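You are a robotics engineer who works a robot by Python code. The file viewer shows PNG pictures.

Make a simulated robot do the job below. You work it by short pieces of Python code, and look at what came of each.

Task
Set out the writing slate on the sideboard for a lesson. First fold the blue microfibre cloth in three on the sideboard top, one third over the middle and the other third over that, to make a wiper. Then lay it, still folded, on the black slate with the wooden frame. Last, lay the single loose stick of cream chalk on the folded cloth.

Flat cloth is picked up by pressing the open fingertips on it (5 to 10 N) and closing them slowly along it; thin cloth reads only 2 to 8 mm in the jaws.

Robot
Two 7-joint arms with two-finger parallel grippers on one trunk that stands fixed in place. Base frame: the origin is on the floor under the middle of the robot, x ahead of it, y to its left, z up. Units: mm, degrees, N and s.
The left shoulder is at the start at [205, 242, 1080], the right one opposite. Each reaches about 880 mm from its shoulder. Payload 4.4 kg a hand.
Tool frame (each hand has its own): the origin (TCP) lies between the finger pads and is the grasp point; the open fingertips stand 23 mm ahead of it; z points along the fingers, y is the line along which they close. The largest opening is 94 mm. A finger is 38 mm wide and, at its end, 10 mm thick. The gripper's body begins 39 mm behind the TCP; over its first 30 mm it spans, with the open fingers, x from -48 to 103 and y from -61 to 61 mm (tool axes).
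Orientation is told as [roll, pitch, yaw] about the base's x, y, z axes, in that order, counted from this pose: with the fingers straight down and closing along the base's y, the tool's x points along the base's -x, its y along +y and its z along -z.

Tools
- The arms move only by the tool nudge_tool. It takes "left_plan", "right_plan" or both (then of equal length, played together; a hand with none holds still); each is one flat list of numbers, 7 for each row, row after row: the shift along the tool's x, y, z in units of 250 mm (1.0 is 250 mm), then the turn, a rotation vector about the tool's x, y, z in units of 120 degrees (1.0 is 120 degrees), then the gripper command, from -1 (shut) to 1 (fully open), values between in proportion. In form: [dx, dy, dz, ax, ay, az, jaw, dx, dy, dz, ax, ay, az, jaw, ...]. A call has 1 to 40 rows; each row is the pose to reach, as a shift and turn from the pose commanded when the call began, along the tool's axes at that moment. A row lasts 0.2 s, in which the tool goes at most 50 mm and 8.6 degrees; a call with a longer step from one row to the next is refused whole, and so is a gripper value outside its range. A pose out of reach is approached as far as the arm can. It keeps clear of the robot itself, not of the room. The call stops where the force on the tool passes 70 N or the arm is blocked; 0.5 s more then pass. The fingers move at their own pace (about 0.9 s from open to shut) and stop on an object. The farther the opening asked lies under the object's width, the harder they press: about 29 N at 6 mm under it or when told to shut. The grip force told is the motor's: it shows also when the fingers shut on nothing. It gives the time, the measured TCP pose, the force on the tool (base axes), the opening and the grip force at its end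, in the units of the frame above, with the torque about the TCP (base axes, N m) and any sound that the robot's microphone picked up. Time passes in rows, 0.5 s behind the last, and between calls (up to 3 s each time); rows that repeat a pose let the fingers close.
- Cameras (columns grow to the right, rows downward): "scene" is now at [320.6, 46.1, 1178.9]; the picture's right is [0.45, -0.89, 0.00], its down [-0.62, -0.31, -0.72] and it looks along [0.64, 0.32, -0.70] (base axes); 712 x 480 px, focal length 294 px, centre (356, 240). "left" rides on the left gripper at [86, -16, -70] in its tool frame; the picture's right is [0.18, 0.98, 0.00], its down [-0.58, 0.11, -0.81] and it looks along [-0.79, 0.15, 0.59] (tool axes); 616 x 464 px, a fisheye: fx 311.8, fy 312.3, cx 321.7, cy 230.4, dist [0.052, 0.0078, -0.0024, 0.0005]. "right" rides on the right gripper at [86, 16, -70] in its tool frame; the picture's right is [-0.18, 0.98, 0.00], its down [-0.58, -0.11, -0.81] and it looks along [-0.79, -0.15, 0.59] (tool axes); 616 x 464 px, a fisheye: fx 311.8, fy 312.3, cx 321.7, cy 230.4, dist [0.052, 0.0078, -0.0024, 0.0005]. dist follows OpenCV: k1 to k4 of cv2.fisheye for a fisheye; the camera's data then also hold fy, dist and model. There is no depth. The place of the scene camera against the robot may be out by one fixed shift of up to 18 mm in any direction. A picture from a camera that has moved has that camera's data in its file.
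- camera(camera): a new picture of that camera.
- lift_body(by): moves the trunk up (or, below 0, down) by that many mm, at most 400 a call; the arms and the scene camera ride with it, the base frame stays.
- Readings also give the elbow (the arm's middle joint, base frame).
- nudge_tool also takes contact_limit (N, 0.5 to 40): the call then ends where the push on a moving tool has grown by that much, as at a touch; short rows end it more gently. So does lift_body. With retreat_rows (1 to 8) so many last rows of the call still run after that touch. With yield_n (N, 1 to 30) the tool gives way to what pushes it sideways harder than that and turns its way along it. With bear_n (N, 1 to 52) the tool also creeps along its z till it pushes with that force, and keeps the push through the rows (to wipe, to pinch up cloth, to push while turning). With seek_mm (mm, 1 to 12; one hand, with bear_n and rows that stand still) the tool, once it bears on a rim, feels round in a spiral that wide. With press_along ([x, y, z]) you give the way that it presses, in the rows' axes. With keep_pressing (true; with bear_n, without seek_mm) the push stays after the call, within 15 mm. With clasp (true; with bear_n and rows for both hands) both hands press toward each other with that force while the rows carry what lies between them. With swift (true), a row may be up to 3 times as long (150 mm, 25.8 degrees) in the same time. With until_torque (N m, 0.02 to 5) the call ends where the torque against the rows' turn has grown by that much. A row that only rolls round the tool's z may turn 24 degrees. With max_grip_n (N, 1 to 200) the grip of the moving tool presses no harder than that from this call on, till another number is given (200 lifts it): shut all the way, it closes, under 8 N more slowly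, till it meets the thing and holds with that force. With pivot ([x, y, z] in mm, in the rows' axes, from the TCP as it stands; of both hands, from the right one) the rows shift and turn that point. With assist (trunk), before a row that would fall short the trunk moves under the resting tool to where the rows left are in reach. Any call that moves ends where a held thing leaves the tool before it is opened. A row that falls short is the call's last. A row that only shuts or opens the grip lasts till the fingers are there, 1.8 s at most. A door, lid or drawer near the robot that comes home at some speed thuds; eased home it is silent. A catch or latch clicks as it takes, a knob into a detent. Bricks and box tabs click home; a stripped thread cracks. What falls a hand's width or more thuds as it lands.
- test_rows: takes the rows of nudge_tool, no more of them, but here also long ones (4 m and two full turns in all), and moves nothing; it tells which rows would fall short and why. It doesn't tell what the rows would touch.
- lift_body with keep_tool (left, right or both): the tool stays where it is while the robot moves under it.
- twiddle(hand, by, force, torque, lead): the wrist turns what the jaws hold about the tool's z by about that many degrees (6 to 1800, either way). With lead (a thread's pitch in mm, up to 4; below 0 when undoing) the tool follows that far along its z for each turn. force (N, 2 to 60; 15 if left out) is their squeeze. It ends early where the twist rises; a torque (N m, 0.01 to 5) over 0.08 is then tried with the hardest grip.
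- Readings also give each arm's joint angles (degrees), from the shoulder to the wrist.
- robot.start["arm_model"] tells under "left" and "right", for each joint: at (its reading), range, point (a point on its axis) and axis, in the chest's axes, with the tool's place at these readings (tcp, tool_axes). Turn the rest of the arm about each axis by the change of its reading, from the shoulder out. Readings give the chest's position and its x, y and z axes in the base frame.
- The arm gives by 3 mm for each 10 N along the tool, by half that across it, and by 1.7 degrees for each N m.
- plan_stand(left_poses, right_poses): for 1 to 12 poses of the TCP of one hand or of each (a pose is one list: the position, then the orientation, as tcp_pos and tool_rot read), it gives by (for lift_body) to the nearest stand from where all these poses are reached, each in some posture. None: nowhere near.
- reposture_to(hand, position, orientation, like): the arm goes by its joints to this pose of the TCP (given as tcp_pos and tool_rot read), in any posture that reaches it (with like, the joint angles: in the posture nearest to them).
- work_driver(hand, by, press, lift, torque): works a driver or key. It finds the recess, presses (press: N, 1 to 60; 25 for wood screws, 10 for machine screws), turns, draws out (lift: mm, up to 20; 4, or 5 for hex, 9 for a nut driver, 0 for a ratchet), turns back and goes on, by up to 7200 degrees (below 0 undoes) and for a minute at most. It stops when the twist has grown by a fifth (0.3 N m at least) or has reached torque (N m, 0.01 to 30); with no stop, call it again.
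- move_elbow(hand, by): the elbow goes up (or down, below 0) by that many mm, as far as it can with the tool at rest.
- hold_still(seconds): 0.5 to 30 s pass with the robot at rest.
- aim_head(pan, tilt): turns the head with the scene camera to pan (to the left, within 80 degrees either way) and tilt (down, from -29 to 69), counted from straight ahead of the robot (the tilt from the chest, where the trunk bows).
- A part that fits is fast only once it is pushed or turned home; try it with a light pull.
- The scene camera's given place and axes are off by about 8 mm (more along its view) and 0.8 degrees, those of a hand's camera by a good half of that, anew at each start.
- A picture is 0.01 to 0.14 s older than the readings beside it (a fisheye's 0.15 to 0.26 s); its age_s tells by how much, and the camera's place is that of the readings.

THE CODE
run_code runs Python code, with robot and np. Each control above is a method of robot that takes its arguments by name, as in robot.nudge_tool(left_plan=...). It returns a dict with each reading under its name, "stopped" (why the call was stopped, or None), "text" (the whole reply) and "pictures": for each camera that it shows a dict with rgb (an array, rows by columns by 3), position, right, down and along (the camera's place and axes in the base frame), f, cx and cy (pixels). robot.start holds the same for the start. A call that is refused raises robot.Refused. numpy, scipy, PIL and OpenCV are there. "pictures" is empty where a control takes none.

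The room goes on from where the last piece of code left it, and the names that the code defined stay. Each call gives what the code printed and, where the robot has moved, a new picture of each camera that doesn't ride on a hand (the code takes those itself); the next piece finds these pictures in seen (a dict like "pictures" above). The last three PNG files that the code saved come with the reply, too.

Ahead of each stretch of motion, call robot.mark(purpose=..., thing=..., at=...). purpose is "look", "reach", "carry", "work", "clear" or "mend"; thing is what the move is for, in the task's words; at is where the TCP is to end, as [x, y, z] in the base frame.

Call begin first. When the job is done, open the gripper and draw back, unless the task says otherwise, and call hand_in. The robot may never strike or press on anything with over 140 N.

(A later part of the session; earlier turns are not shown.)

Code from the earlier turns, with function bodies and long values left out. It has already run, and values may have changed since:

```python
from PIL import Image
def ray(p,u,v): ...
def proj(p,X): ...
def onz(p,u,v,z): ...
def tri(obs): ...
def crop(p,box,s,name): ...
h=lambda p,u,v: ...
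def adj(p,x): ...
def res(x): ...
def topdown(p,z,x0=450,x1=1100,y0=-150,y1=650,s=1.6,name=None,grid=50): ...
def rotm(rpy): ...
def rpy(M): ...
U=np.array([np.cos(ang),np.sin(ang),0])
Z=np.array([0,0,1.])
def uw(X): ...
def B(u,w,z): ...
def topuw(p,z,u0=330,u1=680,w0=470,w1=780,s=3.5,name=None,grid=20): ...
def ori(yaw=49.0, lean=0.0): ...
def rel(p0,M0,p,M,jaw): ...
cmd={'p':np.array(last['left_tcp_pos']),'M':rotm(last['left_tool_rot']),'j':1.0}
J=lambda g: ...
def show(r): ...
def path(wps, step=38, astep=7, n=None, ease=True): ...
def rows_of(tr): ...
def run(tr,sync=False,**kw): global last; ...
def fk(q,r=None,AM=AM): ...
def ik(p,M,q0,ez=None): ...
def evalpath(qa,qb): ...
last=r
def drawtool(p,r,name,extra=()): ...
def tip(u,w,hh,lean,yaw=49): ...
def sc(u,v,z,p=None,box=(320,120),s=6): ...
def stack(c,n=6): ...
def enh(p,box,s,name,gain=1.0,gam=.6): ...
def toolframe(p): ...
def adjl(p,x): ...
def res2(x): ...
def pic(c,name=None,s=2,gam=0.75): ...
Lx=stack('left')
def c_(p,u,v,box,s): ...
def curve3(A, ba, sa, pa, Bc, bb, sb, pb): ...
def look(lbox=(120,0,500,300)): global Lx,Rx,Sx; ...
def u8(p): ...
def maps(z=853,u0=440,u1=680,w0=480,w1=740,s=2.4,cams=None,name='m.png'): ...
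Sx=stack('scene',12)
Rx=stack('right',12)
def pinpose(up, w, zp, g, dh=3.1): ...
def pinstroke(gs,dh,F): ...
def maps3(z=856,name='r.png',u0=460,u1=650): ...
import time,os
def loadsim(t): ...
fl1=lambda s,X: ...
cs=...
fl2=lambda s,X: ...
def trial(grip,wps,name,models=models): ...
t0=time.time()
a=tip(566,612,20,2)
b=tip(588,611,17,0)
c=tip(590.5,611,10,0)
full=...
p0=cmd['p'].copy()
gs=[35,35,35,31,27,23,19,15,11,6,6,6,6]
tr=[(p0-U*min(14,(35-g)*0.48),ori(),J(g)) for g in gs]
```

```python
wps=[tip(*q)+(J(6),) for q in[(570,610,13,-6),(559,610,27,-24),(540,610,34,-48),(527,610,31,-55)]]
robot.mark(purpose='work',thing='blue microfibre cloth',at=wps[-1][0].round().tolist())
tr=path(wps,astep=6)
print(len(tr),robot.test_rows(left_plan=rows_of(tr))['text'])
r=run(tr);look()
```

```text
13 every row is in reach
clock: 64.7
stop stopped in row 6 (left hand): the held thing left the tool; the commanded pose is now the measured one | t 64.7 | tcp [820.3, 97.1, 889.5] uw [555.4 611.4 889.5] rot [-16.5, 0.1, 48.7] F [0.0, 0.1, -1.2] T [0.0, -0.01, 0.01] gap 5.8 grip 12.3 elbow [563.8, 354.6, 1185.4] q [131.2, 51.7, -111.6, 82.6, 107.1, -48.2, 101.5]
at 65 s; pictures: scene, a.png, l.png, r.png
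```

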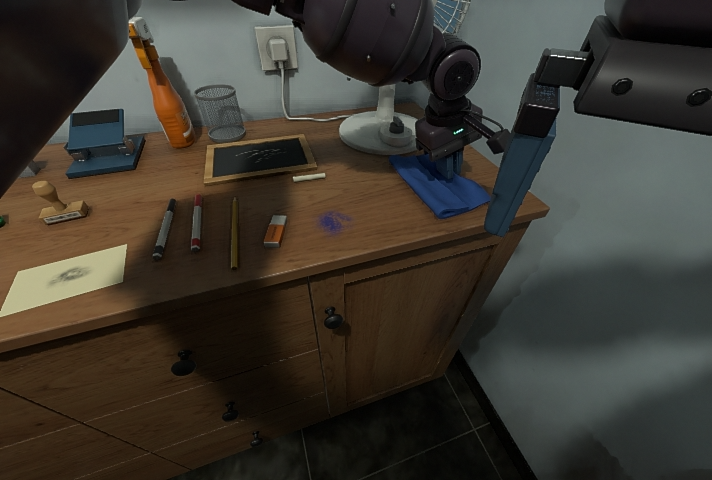

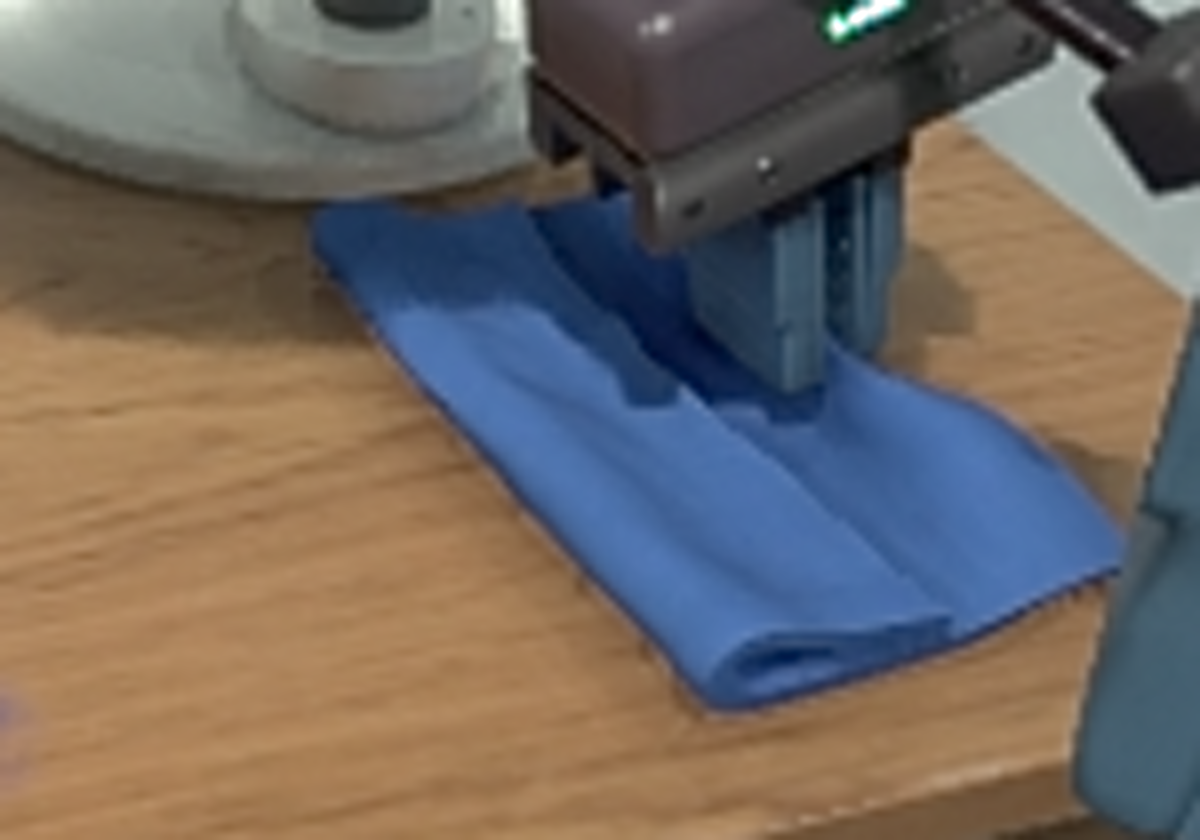

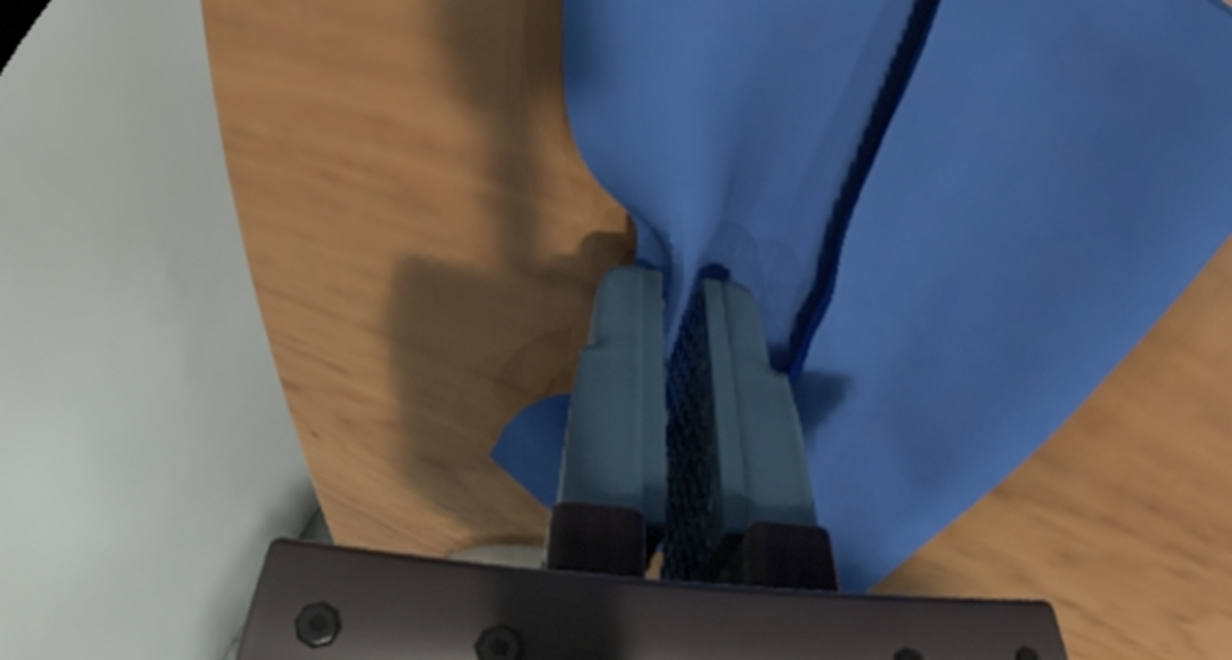

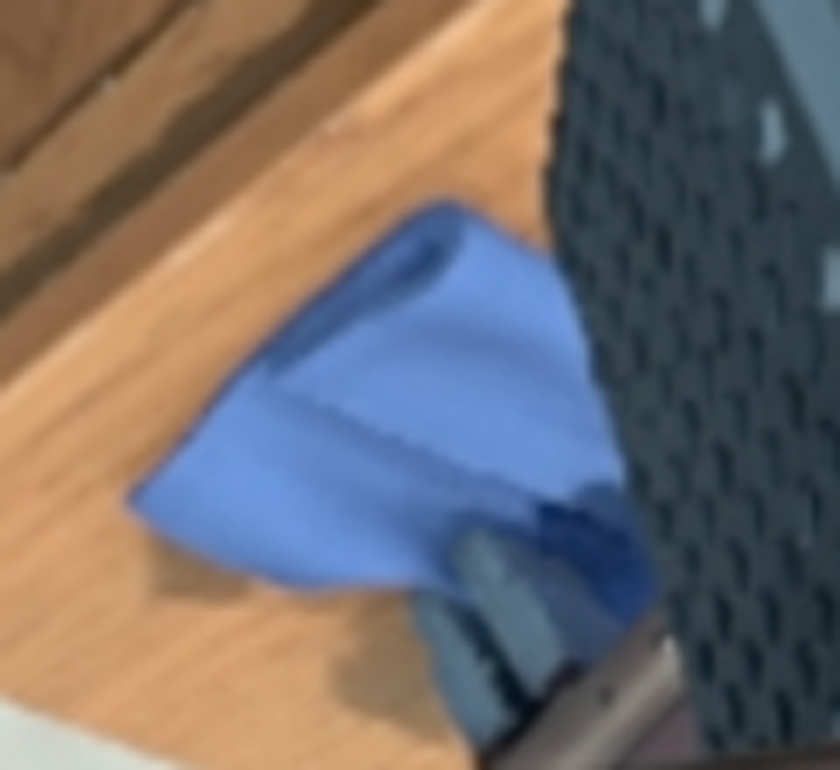

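```python
cmd['M']=rotm(last['left_tool_rot'])
wps=[tip(*q)+(J(6),) for q in[(555,610,29,-28),(540,610,34,-48),(527,610,31,-55)]]
robot.mark(purpose='work',thing='blue microfibre cloth',at=wps[-1][0].round().tolist())
tr=path(wps,astep=6)
r=run(tr);look()
```

```text
stop None | t 67.5 | tcp [784.2, 126.2, 895.6] uw [509.  609.7 895.6] rot [-55.2, -0.2, 49.0] F [-0.6, 0.2, -0.6] T [0.02, 0.04, 0.01] gap 5.7 grip 11.7 elbow [503.5, 474.0, 1122.0] q [113.2, 70.3, -96.3, 106.6, 37.1, -21.0, 152.2]
at 68 s; pictures: scene, a.png, l.png, r.png
```

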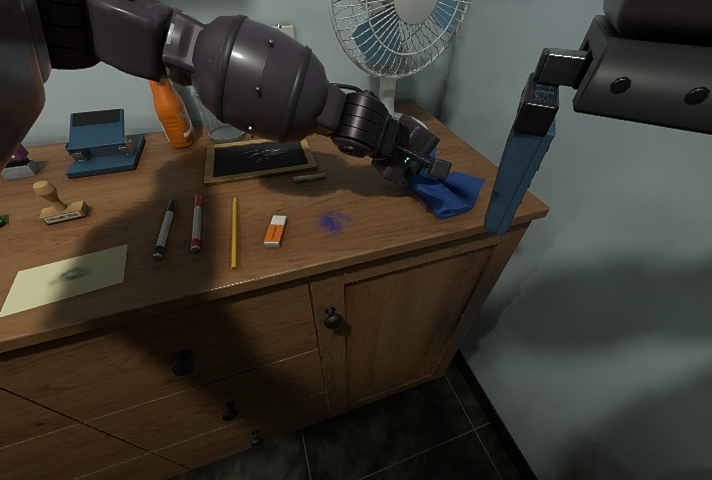

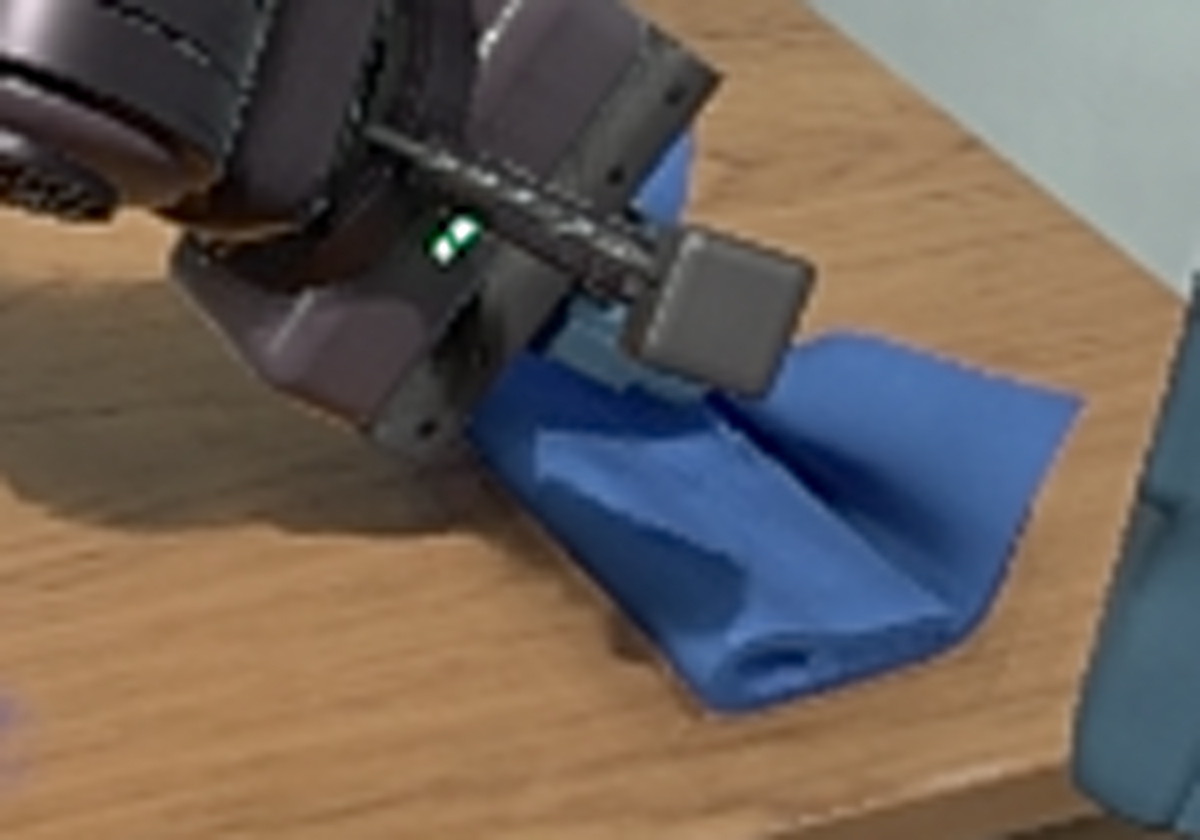

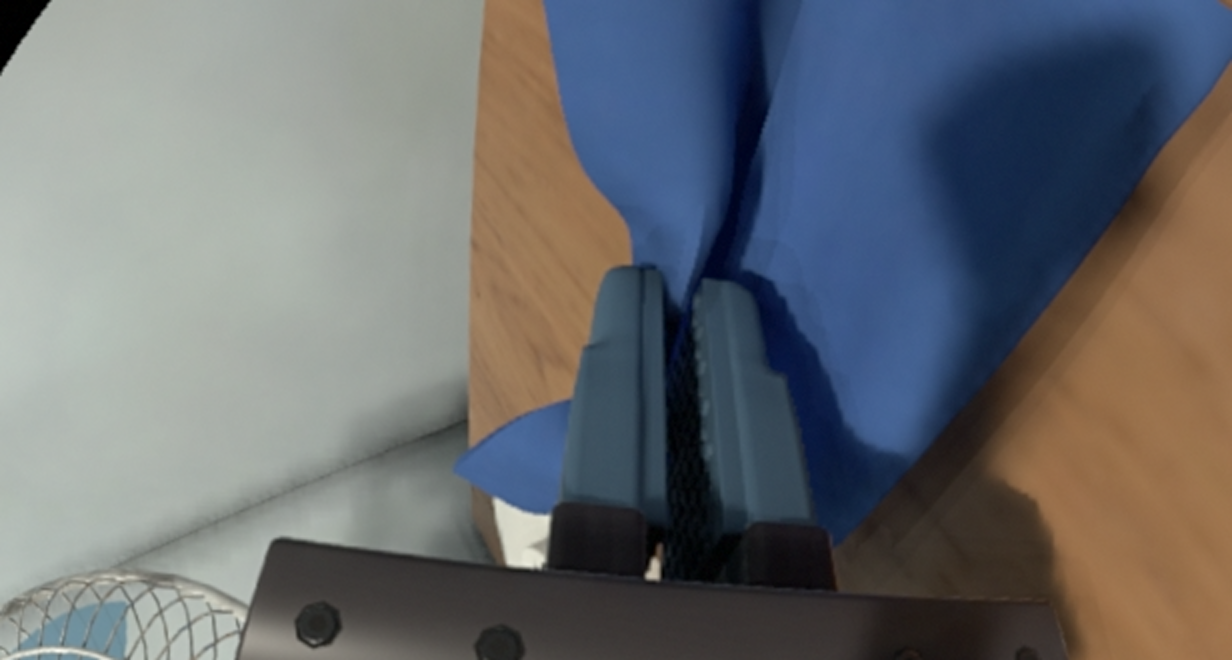

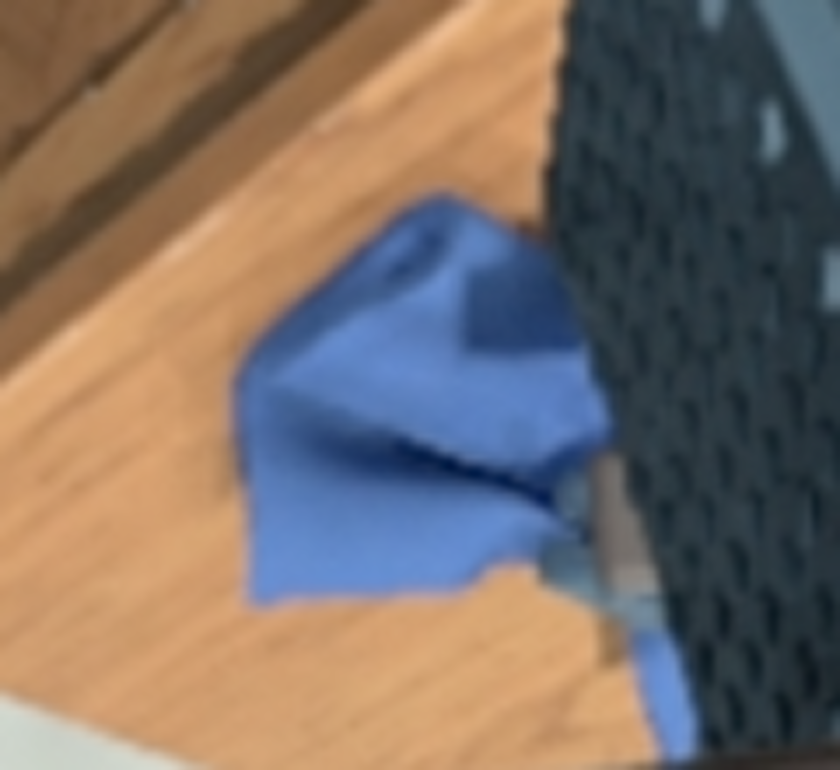

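```python
print(uw(tri([c_(Sx,1083,402,(350,130),8),c_(Rx,252,605,(360,160),7)])[0]),uw(tri([c_(Sx,690,130,(350,130),8),c_(Lx,455,468,(0,0),2)])[0]))
a=tip(509,610,30,-56)
robot.mark(purpose='work',thing='blue microfibre cloth',at=a[0].round().tolist())
r=run(path([a+(J(6),)],n=4),contact_limit=6);look()
```

```text
[569.9 532.2 899.7] [522.9 612.7 929. ]
stop None | t 69.0 | tcp [769.0, 137.6, 893.0] uw [490.1 608.4 893. ] rot [-56.3, -0.3, 49.0] F [-0.7, 0.8, 0.1] T [0.0, 0.02, -0.03] gap 5.8 grip 11.5 elbow [488.2, 496.9, 1106.9] q [107.2, 73.0, -90.0, 109.8, 35.8, -22.6, 150.1]
at 69 s; pictures: scene, a.png, l.png, r.png
```

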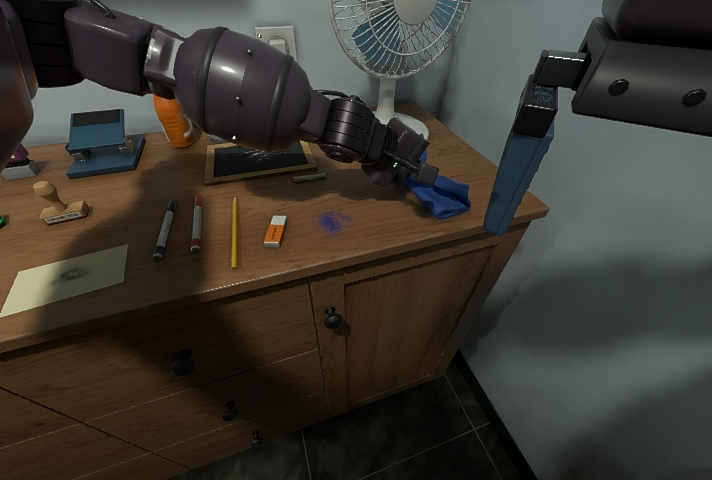

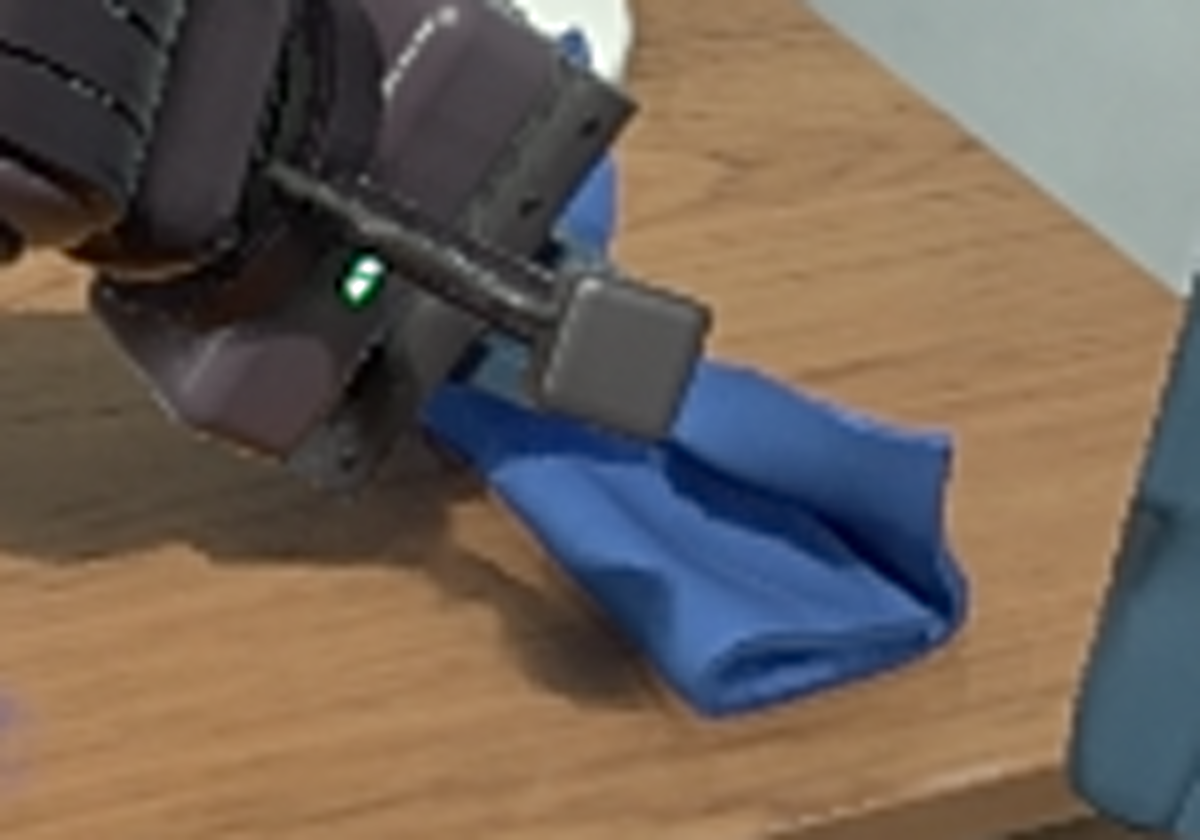

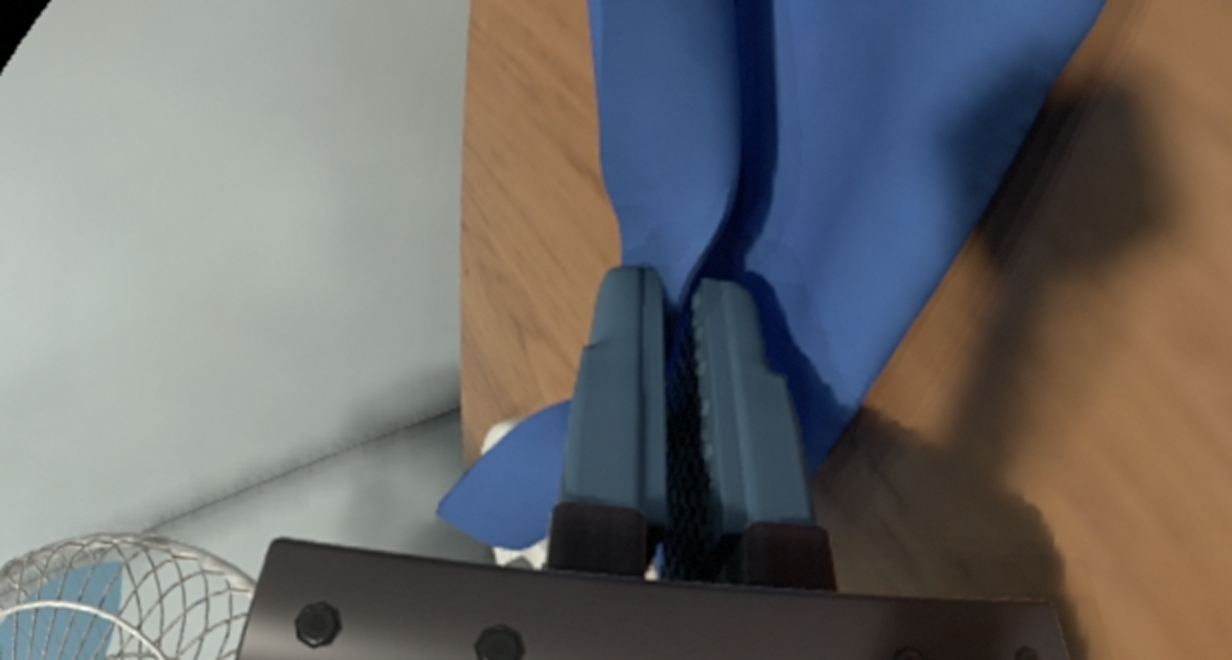

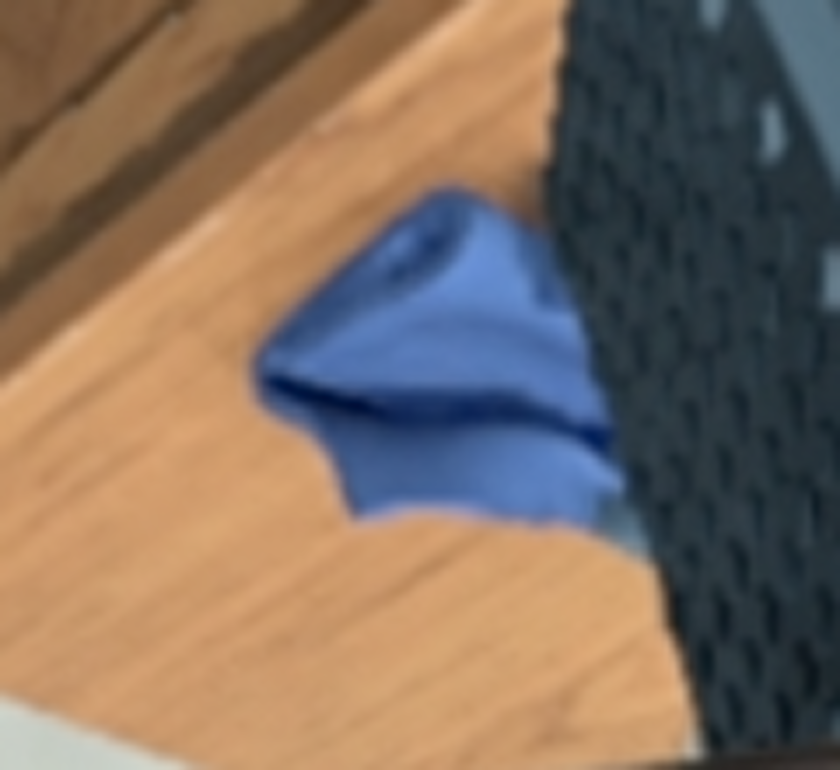

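```python
bs=(350,130);br=(360,160)
for nm,o in[('near',[c_(Sx,948,435,bs,8),c_(Rx,357,520,br,7)]),('far',[c_(Sx,575,30,bs,8),c_(Lx,437,513,(0,0),2)])]:
    X,e=tri(o);print(nm,uw(X),e)
print('fold2 near',uw(onz(*c_(Sx,966,605,bs,8),862)),'fold1 near',uw(onz(*c_(Sx,697,700,bs,8),855)))
Sx=stack('scene',10);enh(Sx,(395,125,485,225),11,'a.png',2.2,.8)
```

```text
near [531.9 527.5 903. ] [0.1, 0.1]
far [528.1 666.4 927.5] [0.9, 0.9]
fold2 near [545.3 520.9 862. ] fold1 near [481.3 522.3 855. ]
at 69 s; pictures: a.png
```

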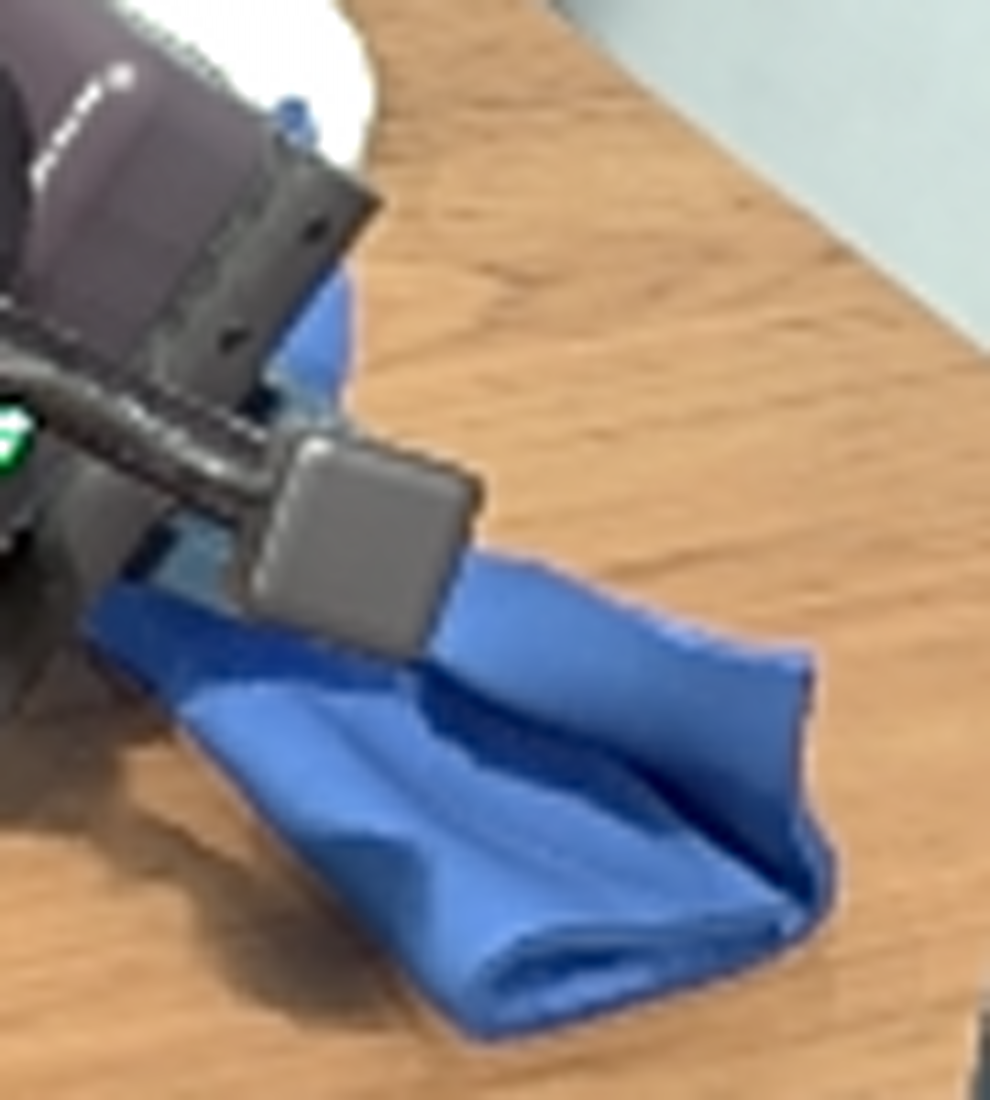

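```python
a=tip(500,610,29.5,-57)
robot.mark(purpose='work',thing='blue microfibre cloth',at=a[0].round().tolist())
r=run(path([a+(J(6),)],n=3),contact_limit=6);look()
```

```text
stop None | t 70.4 | tcp [763.5, 145.5, 892.7] uw [480.8 610.7 892.7] rot [-56.9, 0.0, 48.9] F [0.3, -0.2, -0.2] T [0.01, 0.0, -0.01] gap 5.8 grip 11.7 elbow [479.7, 501.6, 1105.0] q [105.4, 74.5, -88.6, 111.1, 34.1, -22.2, 150.8]
at 71 s; pictures: scene, a.png, l.png, r.png
```

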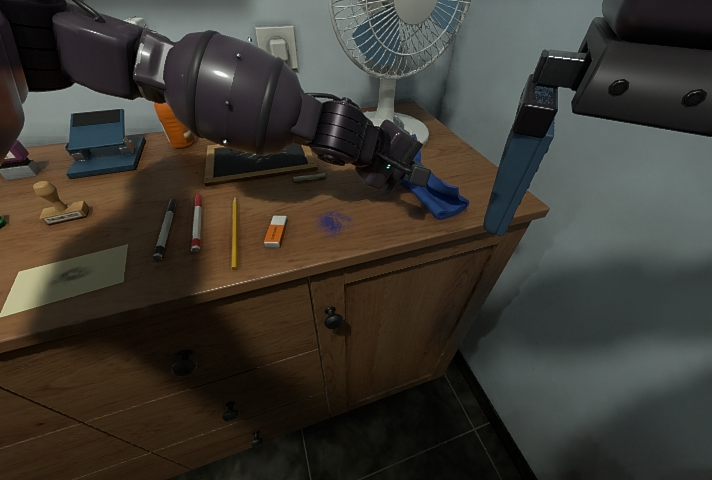

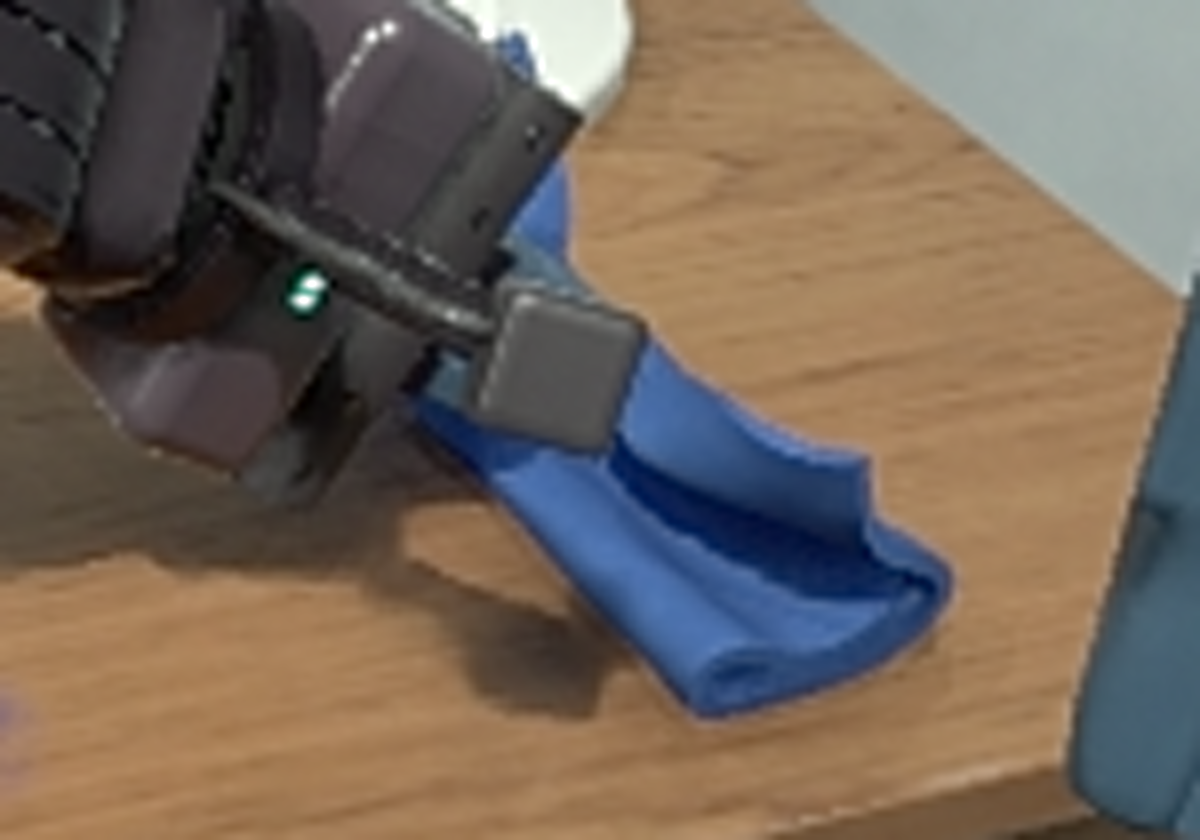

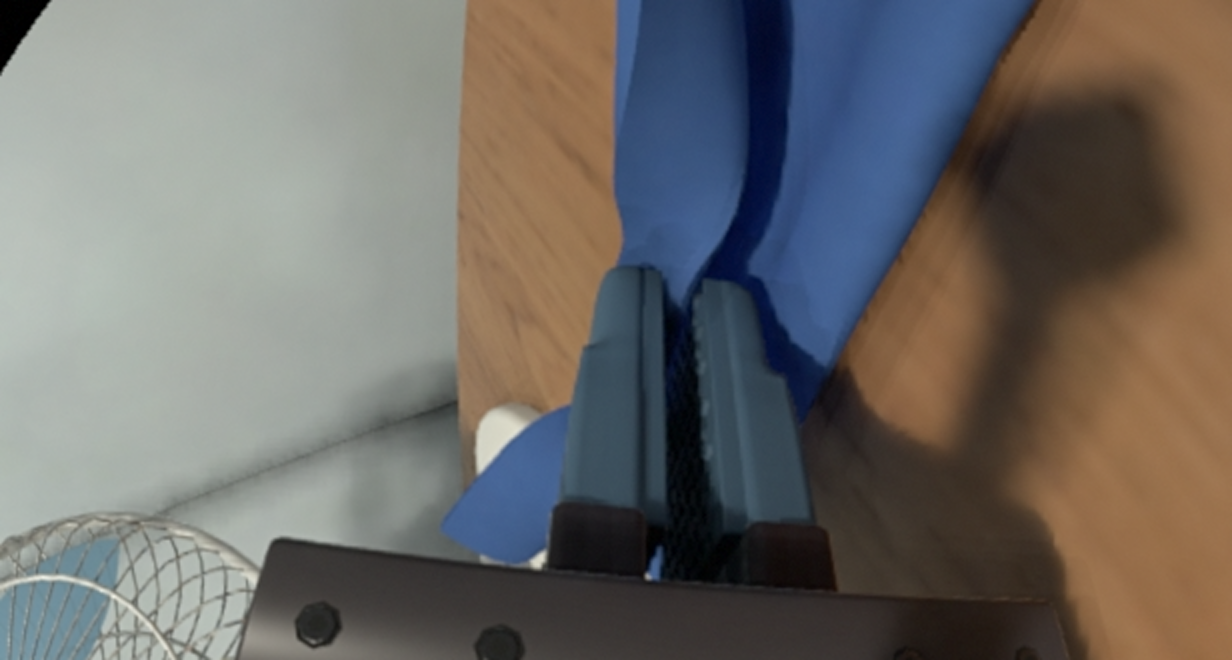

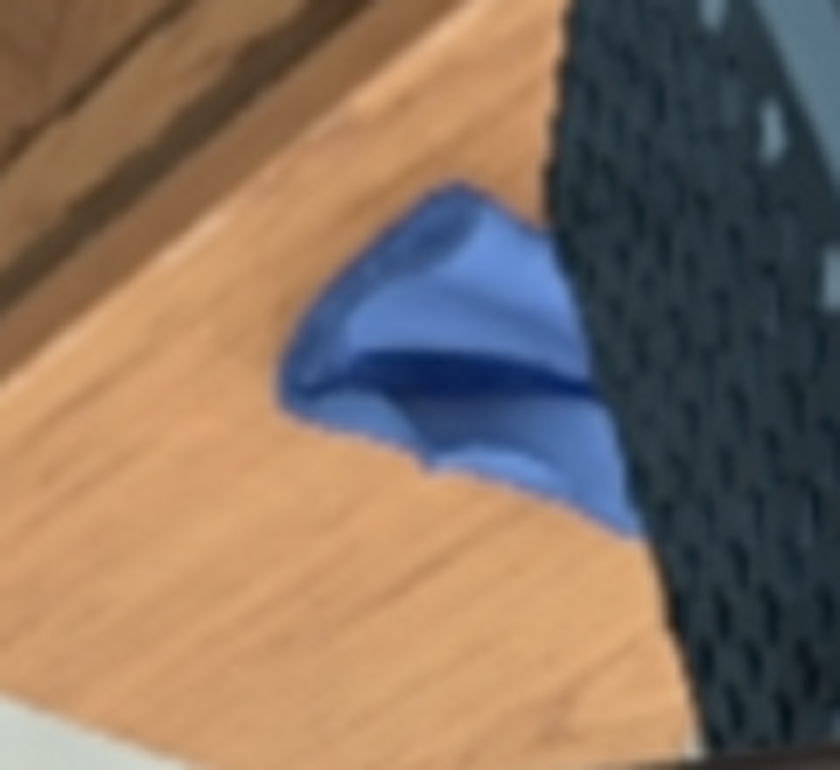

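```python
p0=cmd['p'].copy();M=cmd['M']
tr=[(p0-M[:,1]*(g-6)/2,M,J(g2)) for g,g2 in [(6,16),(16,28),(28,40),(40,46),(46,46)]]
robot.mark(purpose='clear',thing='blue microfibre cloth',at=tr[-1][0].round().tolist())
r=run(tr);look()
```

```text
stop None | t 72.1 | tcp [771.9, 136.9, 909.9] uw [492.7 609.7 909.9] rot [-57.3, 0.2, 49.0] F [0.8, -0.9, -0.3] T [0.0, 0.0, 0.0] gap 46.3 grip 0.1 elbow [484.6, 498.0, 1113.5] q [108.3, 73.7, -89.4, 110.2, 37.7, -22.4, 149.1]
at 72 s; pictures: scene, a.png, l.png, r.png
```

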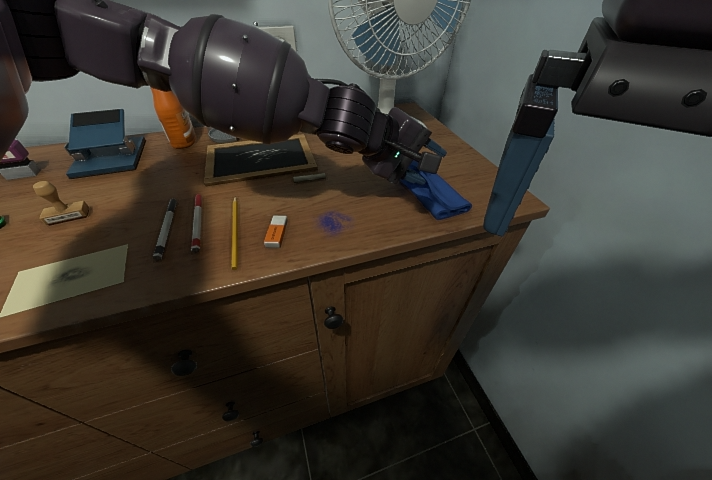

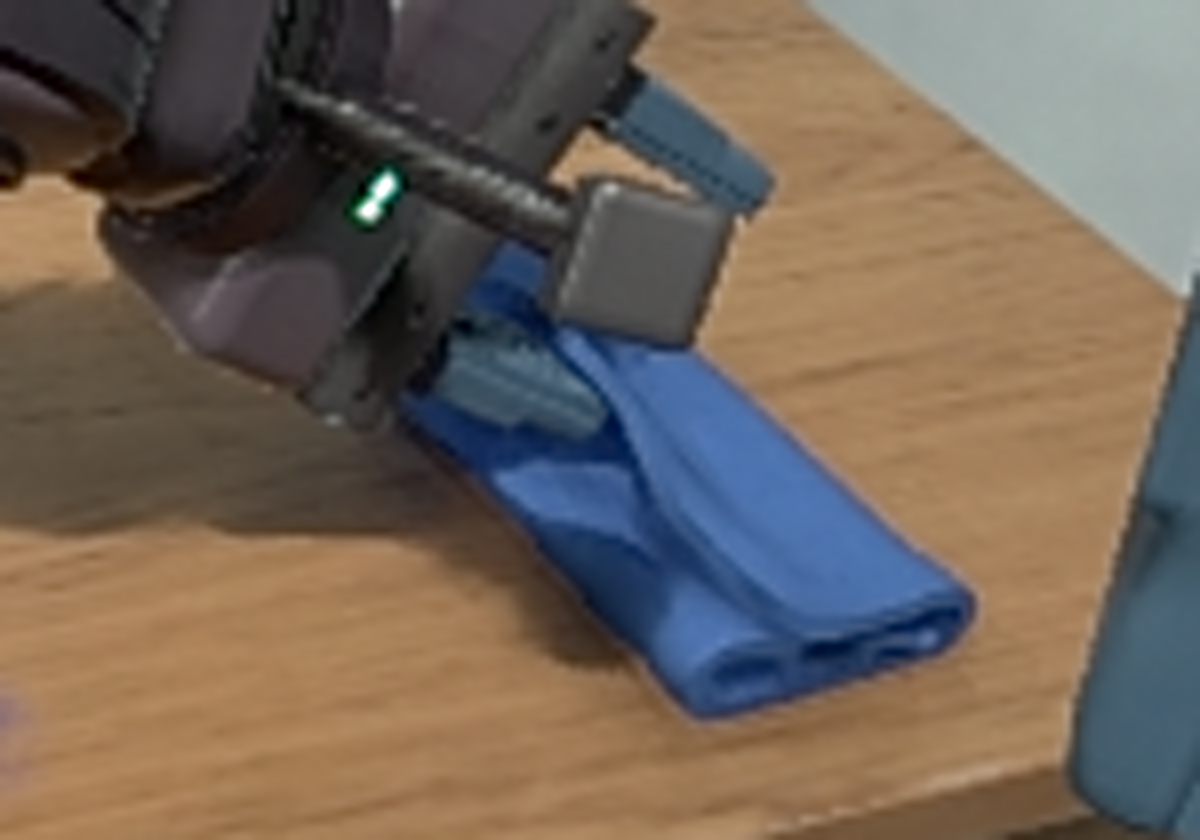

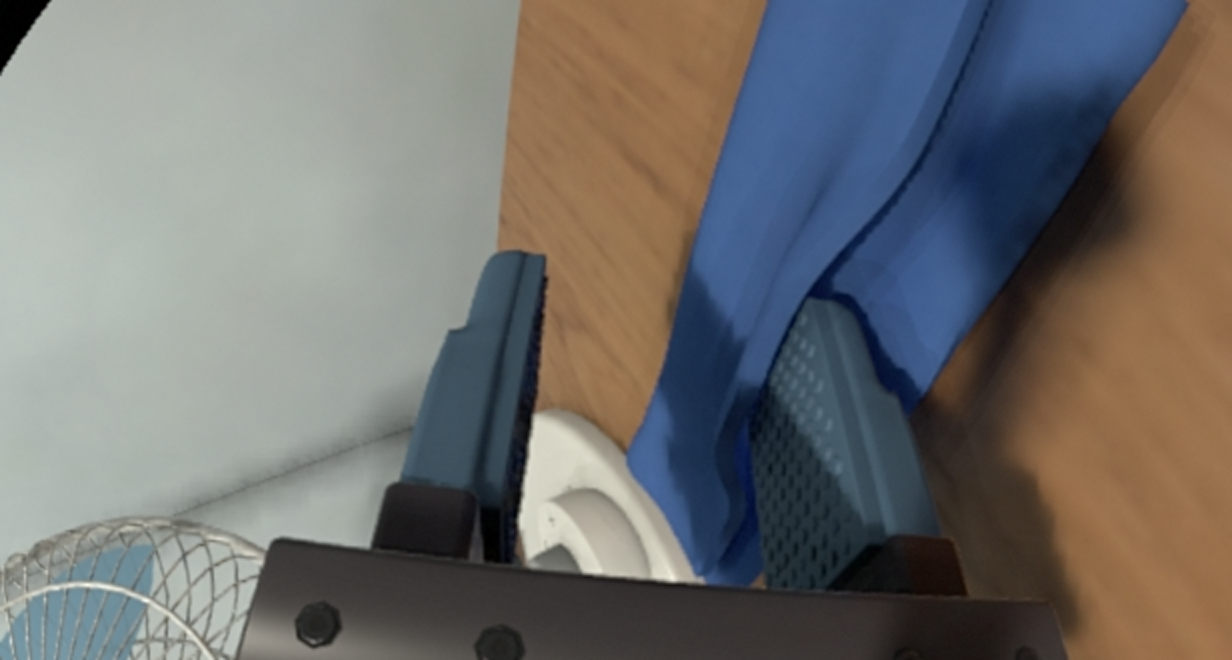

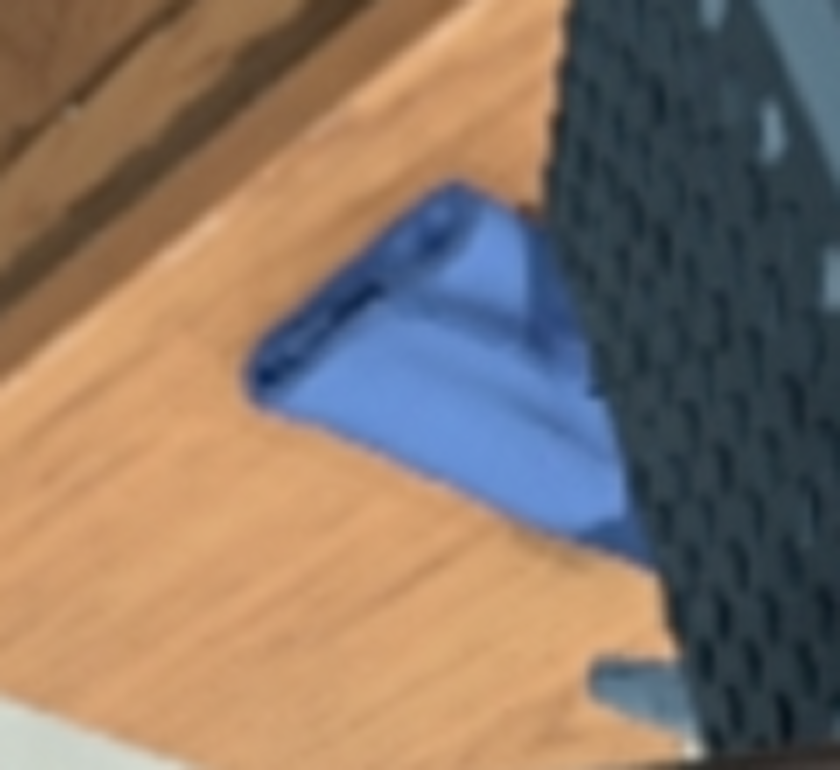

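```python
p0=cmd['p'].copy();M=cmd['M']
a=(p0-U*14+Z*3,M,J(50));b=(p0-U*28+Z*16,ori(49,-48),J(60));c=tip(500,610,72,-18)+(J(85),);d=tip(513,610,62,0)+(J(90),)
robot.mark(purpose='reach',thing='folded blue microfibre cloth',at=B(513,610,876).round().tolist())
tr=path([a,b,c,d],step=12,astep=7)
print(len(tr),robot.test_rows(left_plan=rows_of(tr))['text'])
r=run(tr);look();maps3(860,u0=430,u1=620)
```

```text
14 every row is in reach
stop None | t 75.8 | tcp [785.8, 124.0, 937.0] uw [511.7 609.1 937. ] rot [-0.2, -0.1, 49.0] F [0.1, -0.2, 0.0] T [0.02, -0.01, 0.03] gap 93.4 grip 0.1 elbow [553.7, 362.8, 1200.2] q [132.6, 53.9, -105.9, 82.9, 110.1, -71.0, 100.0]
at 76 s; pictures: scene, a.png, l.png, r.png
```

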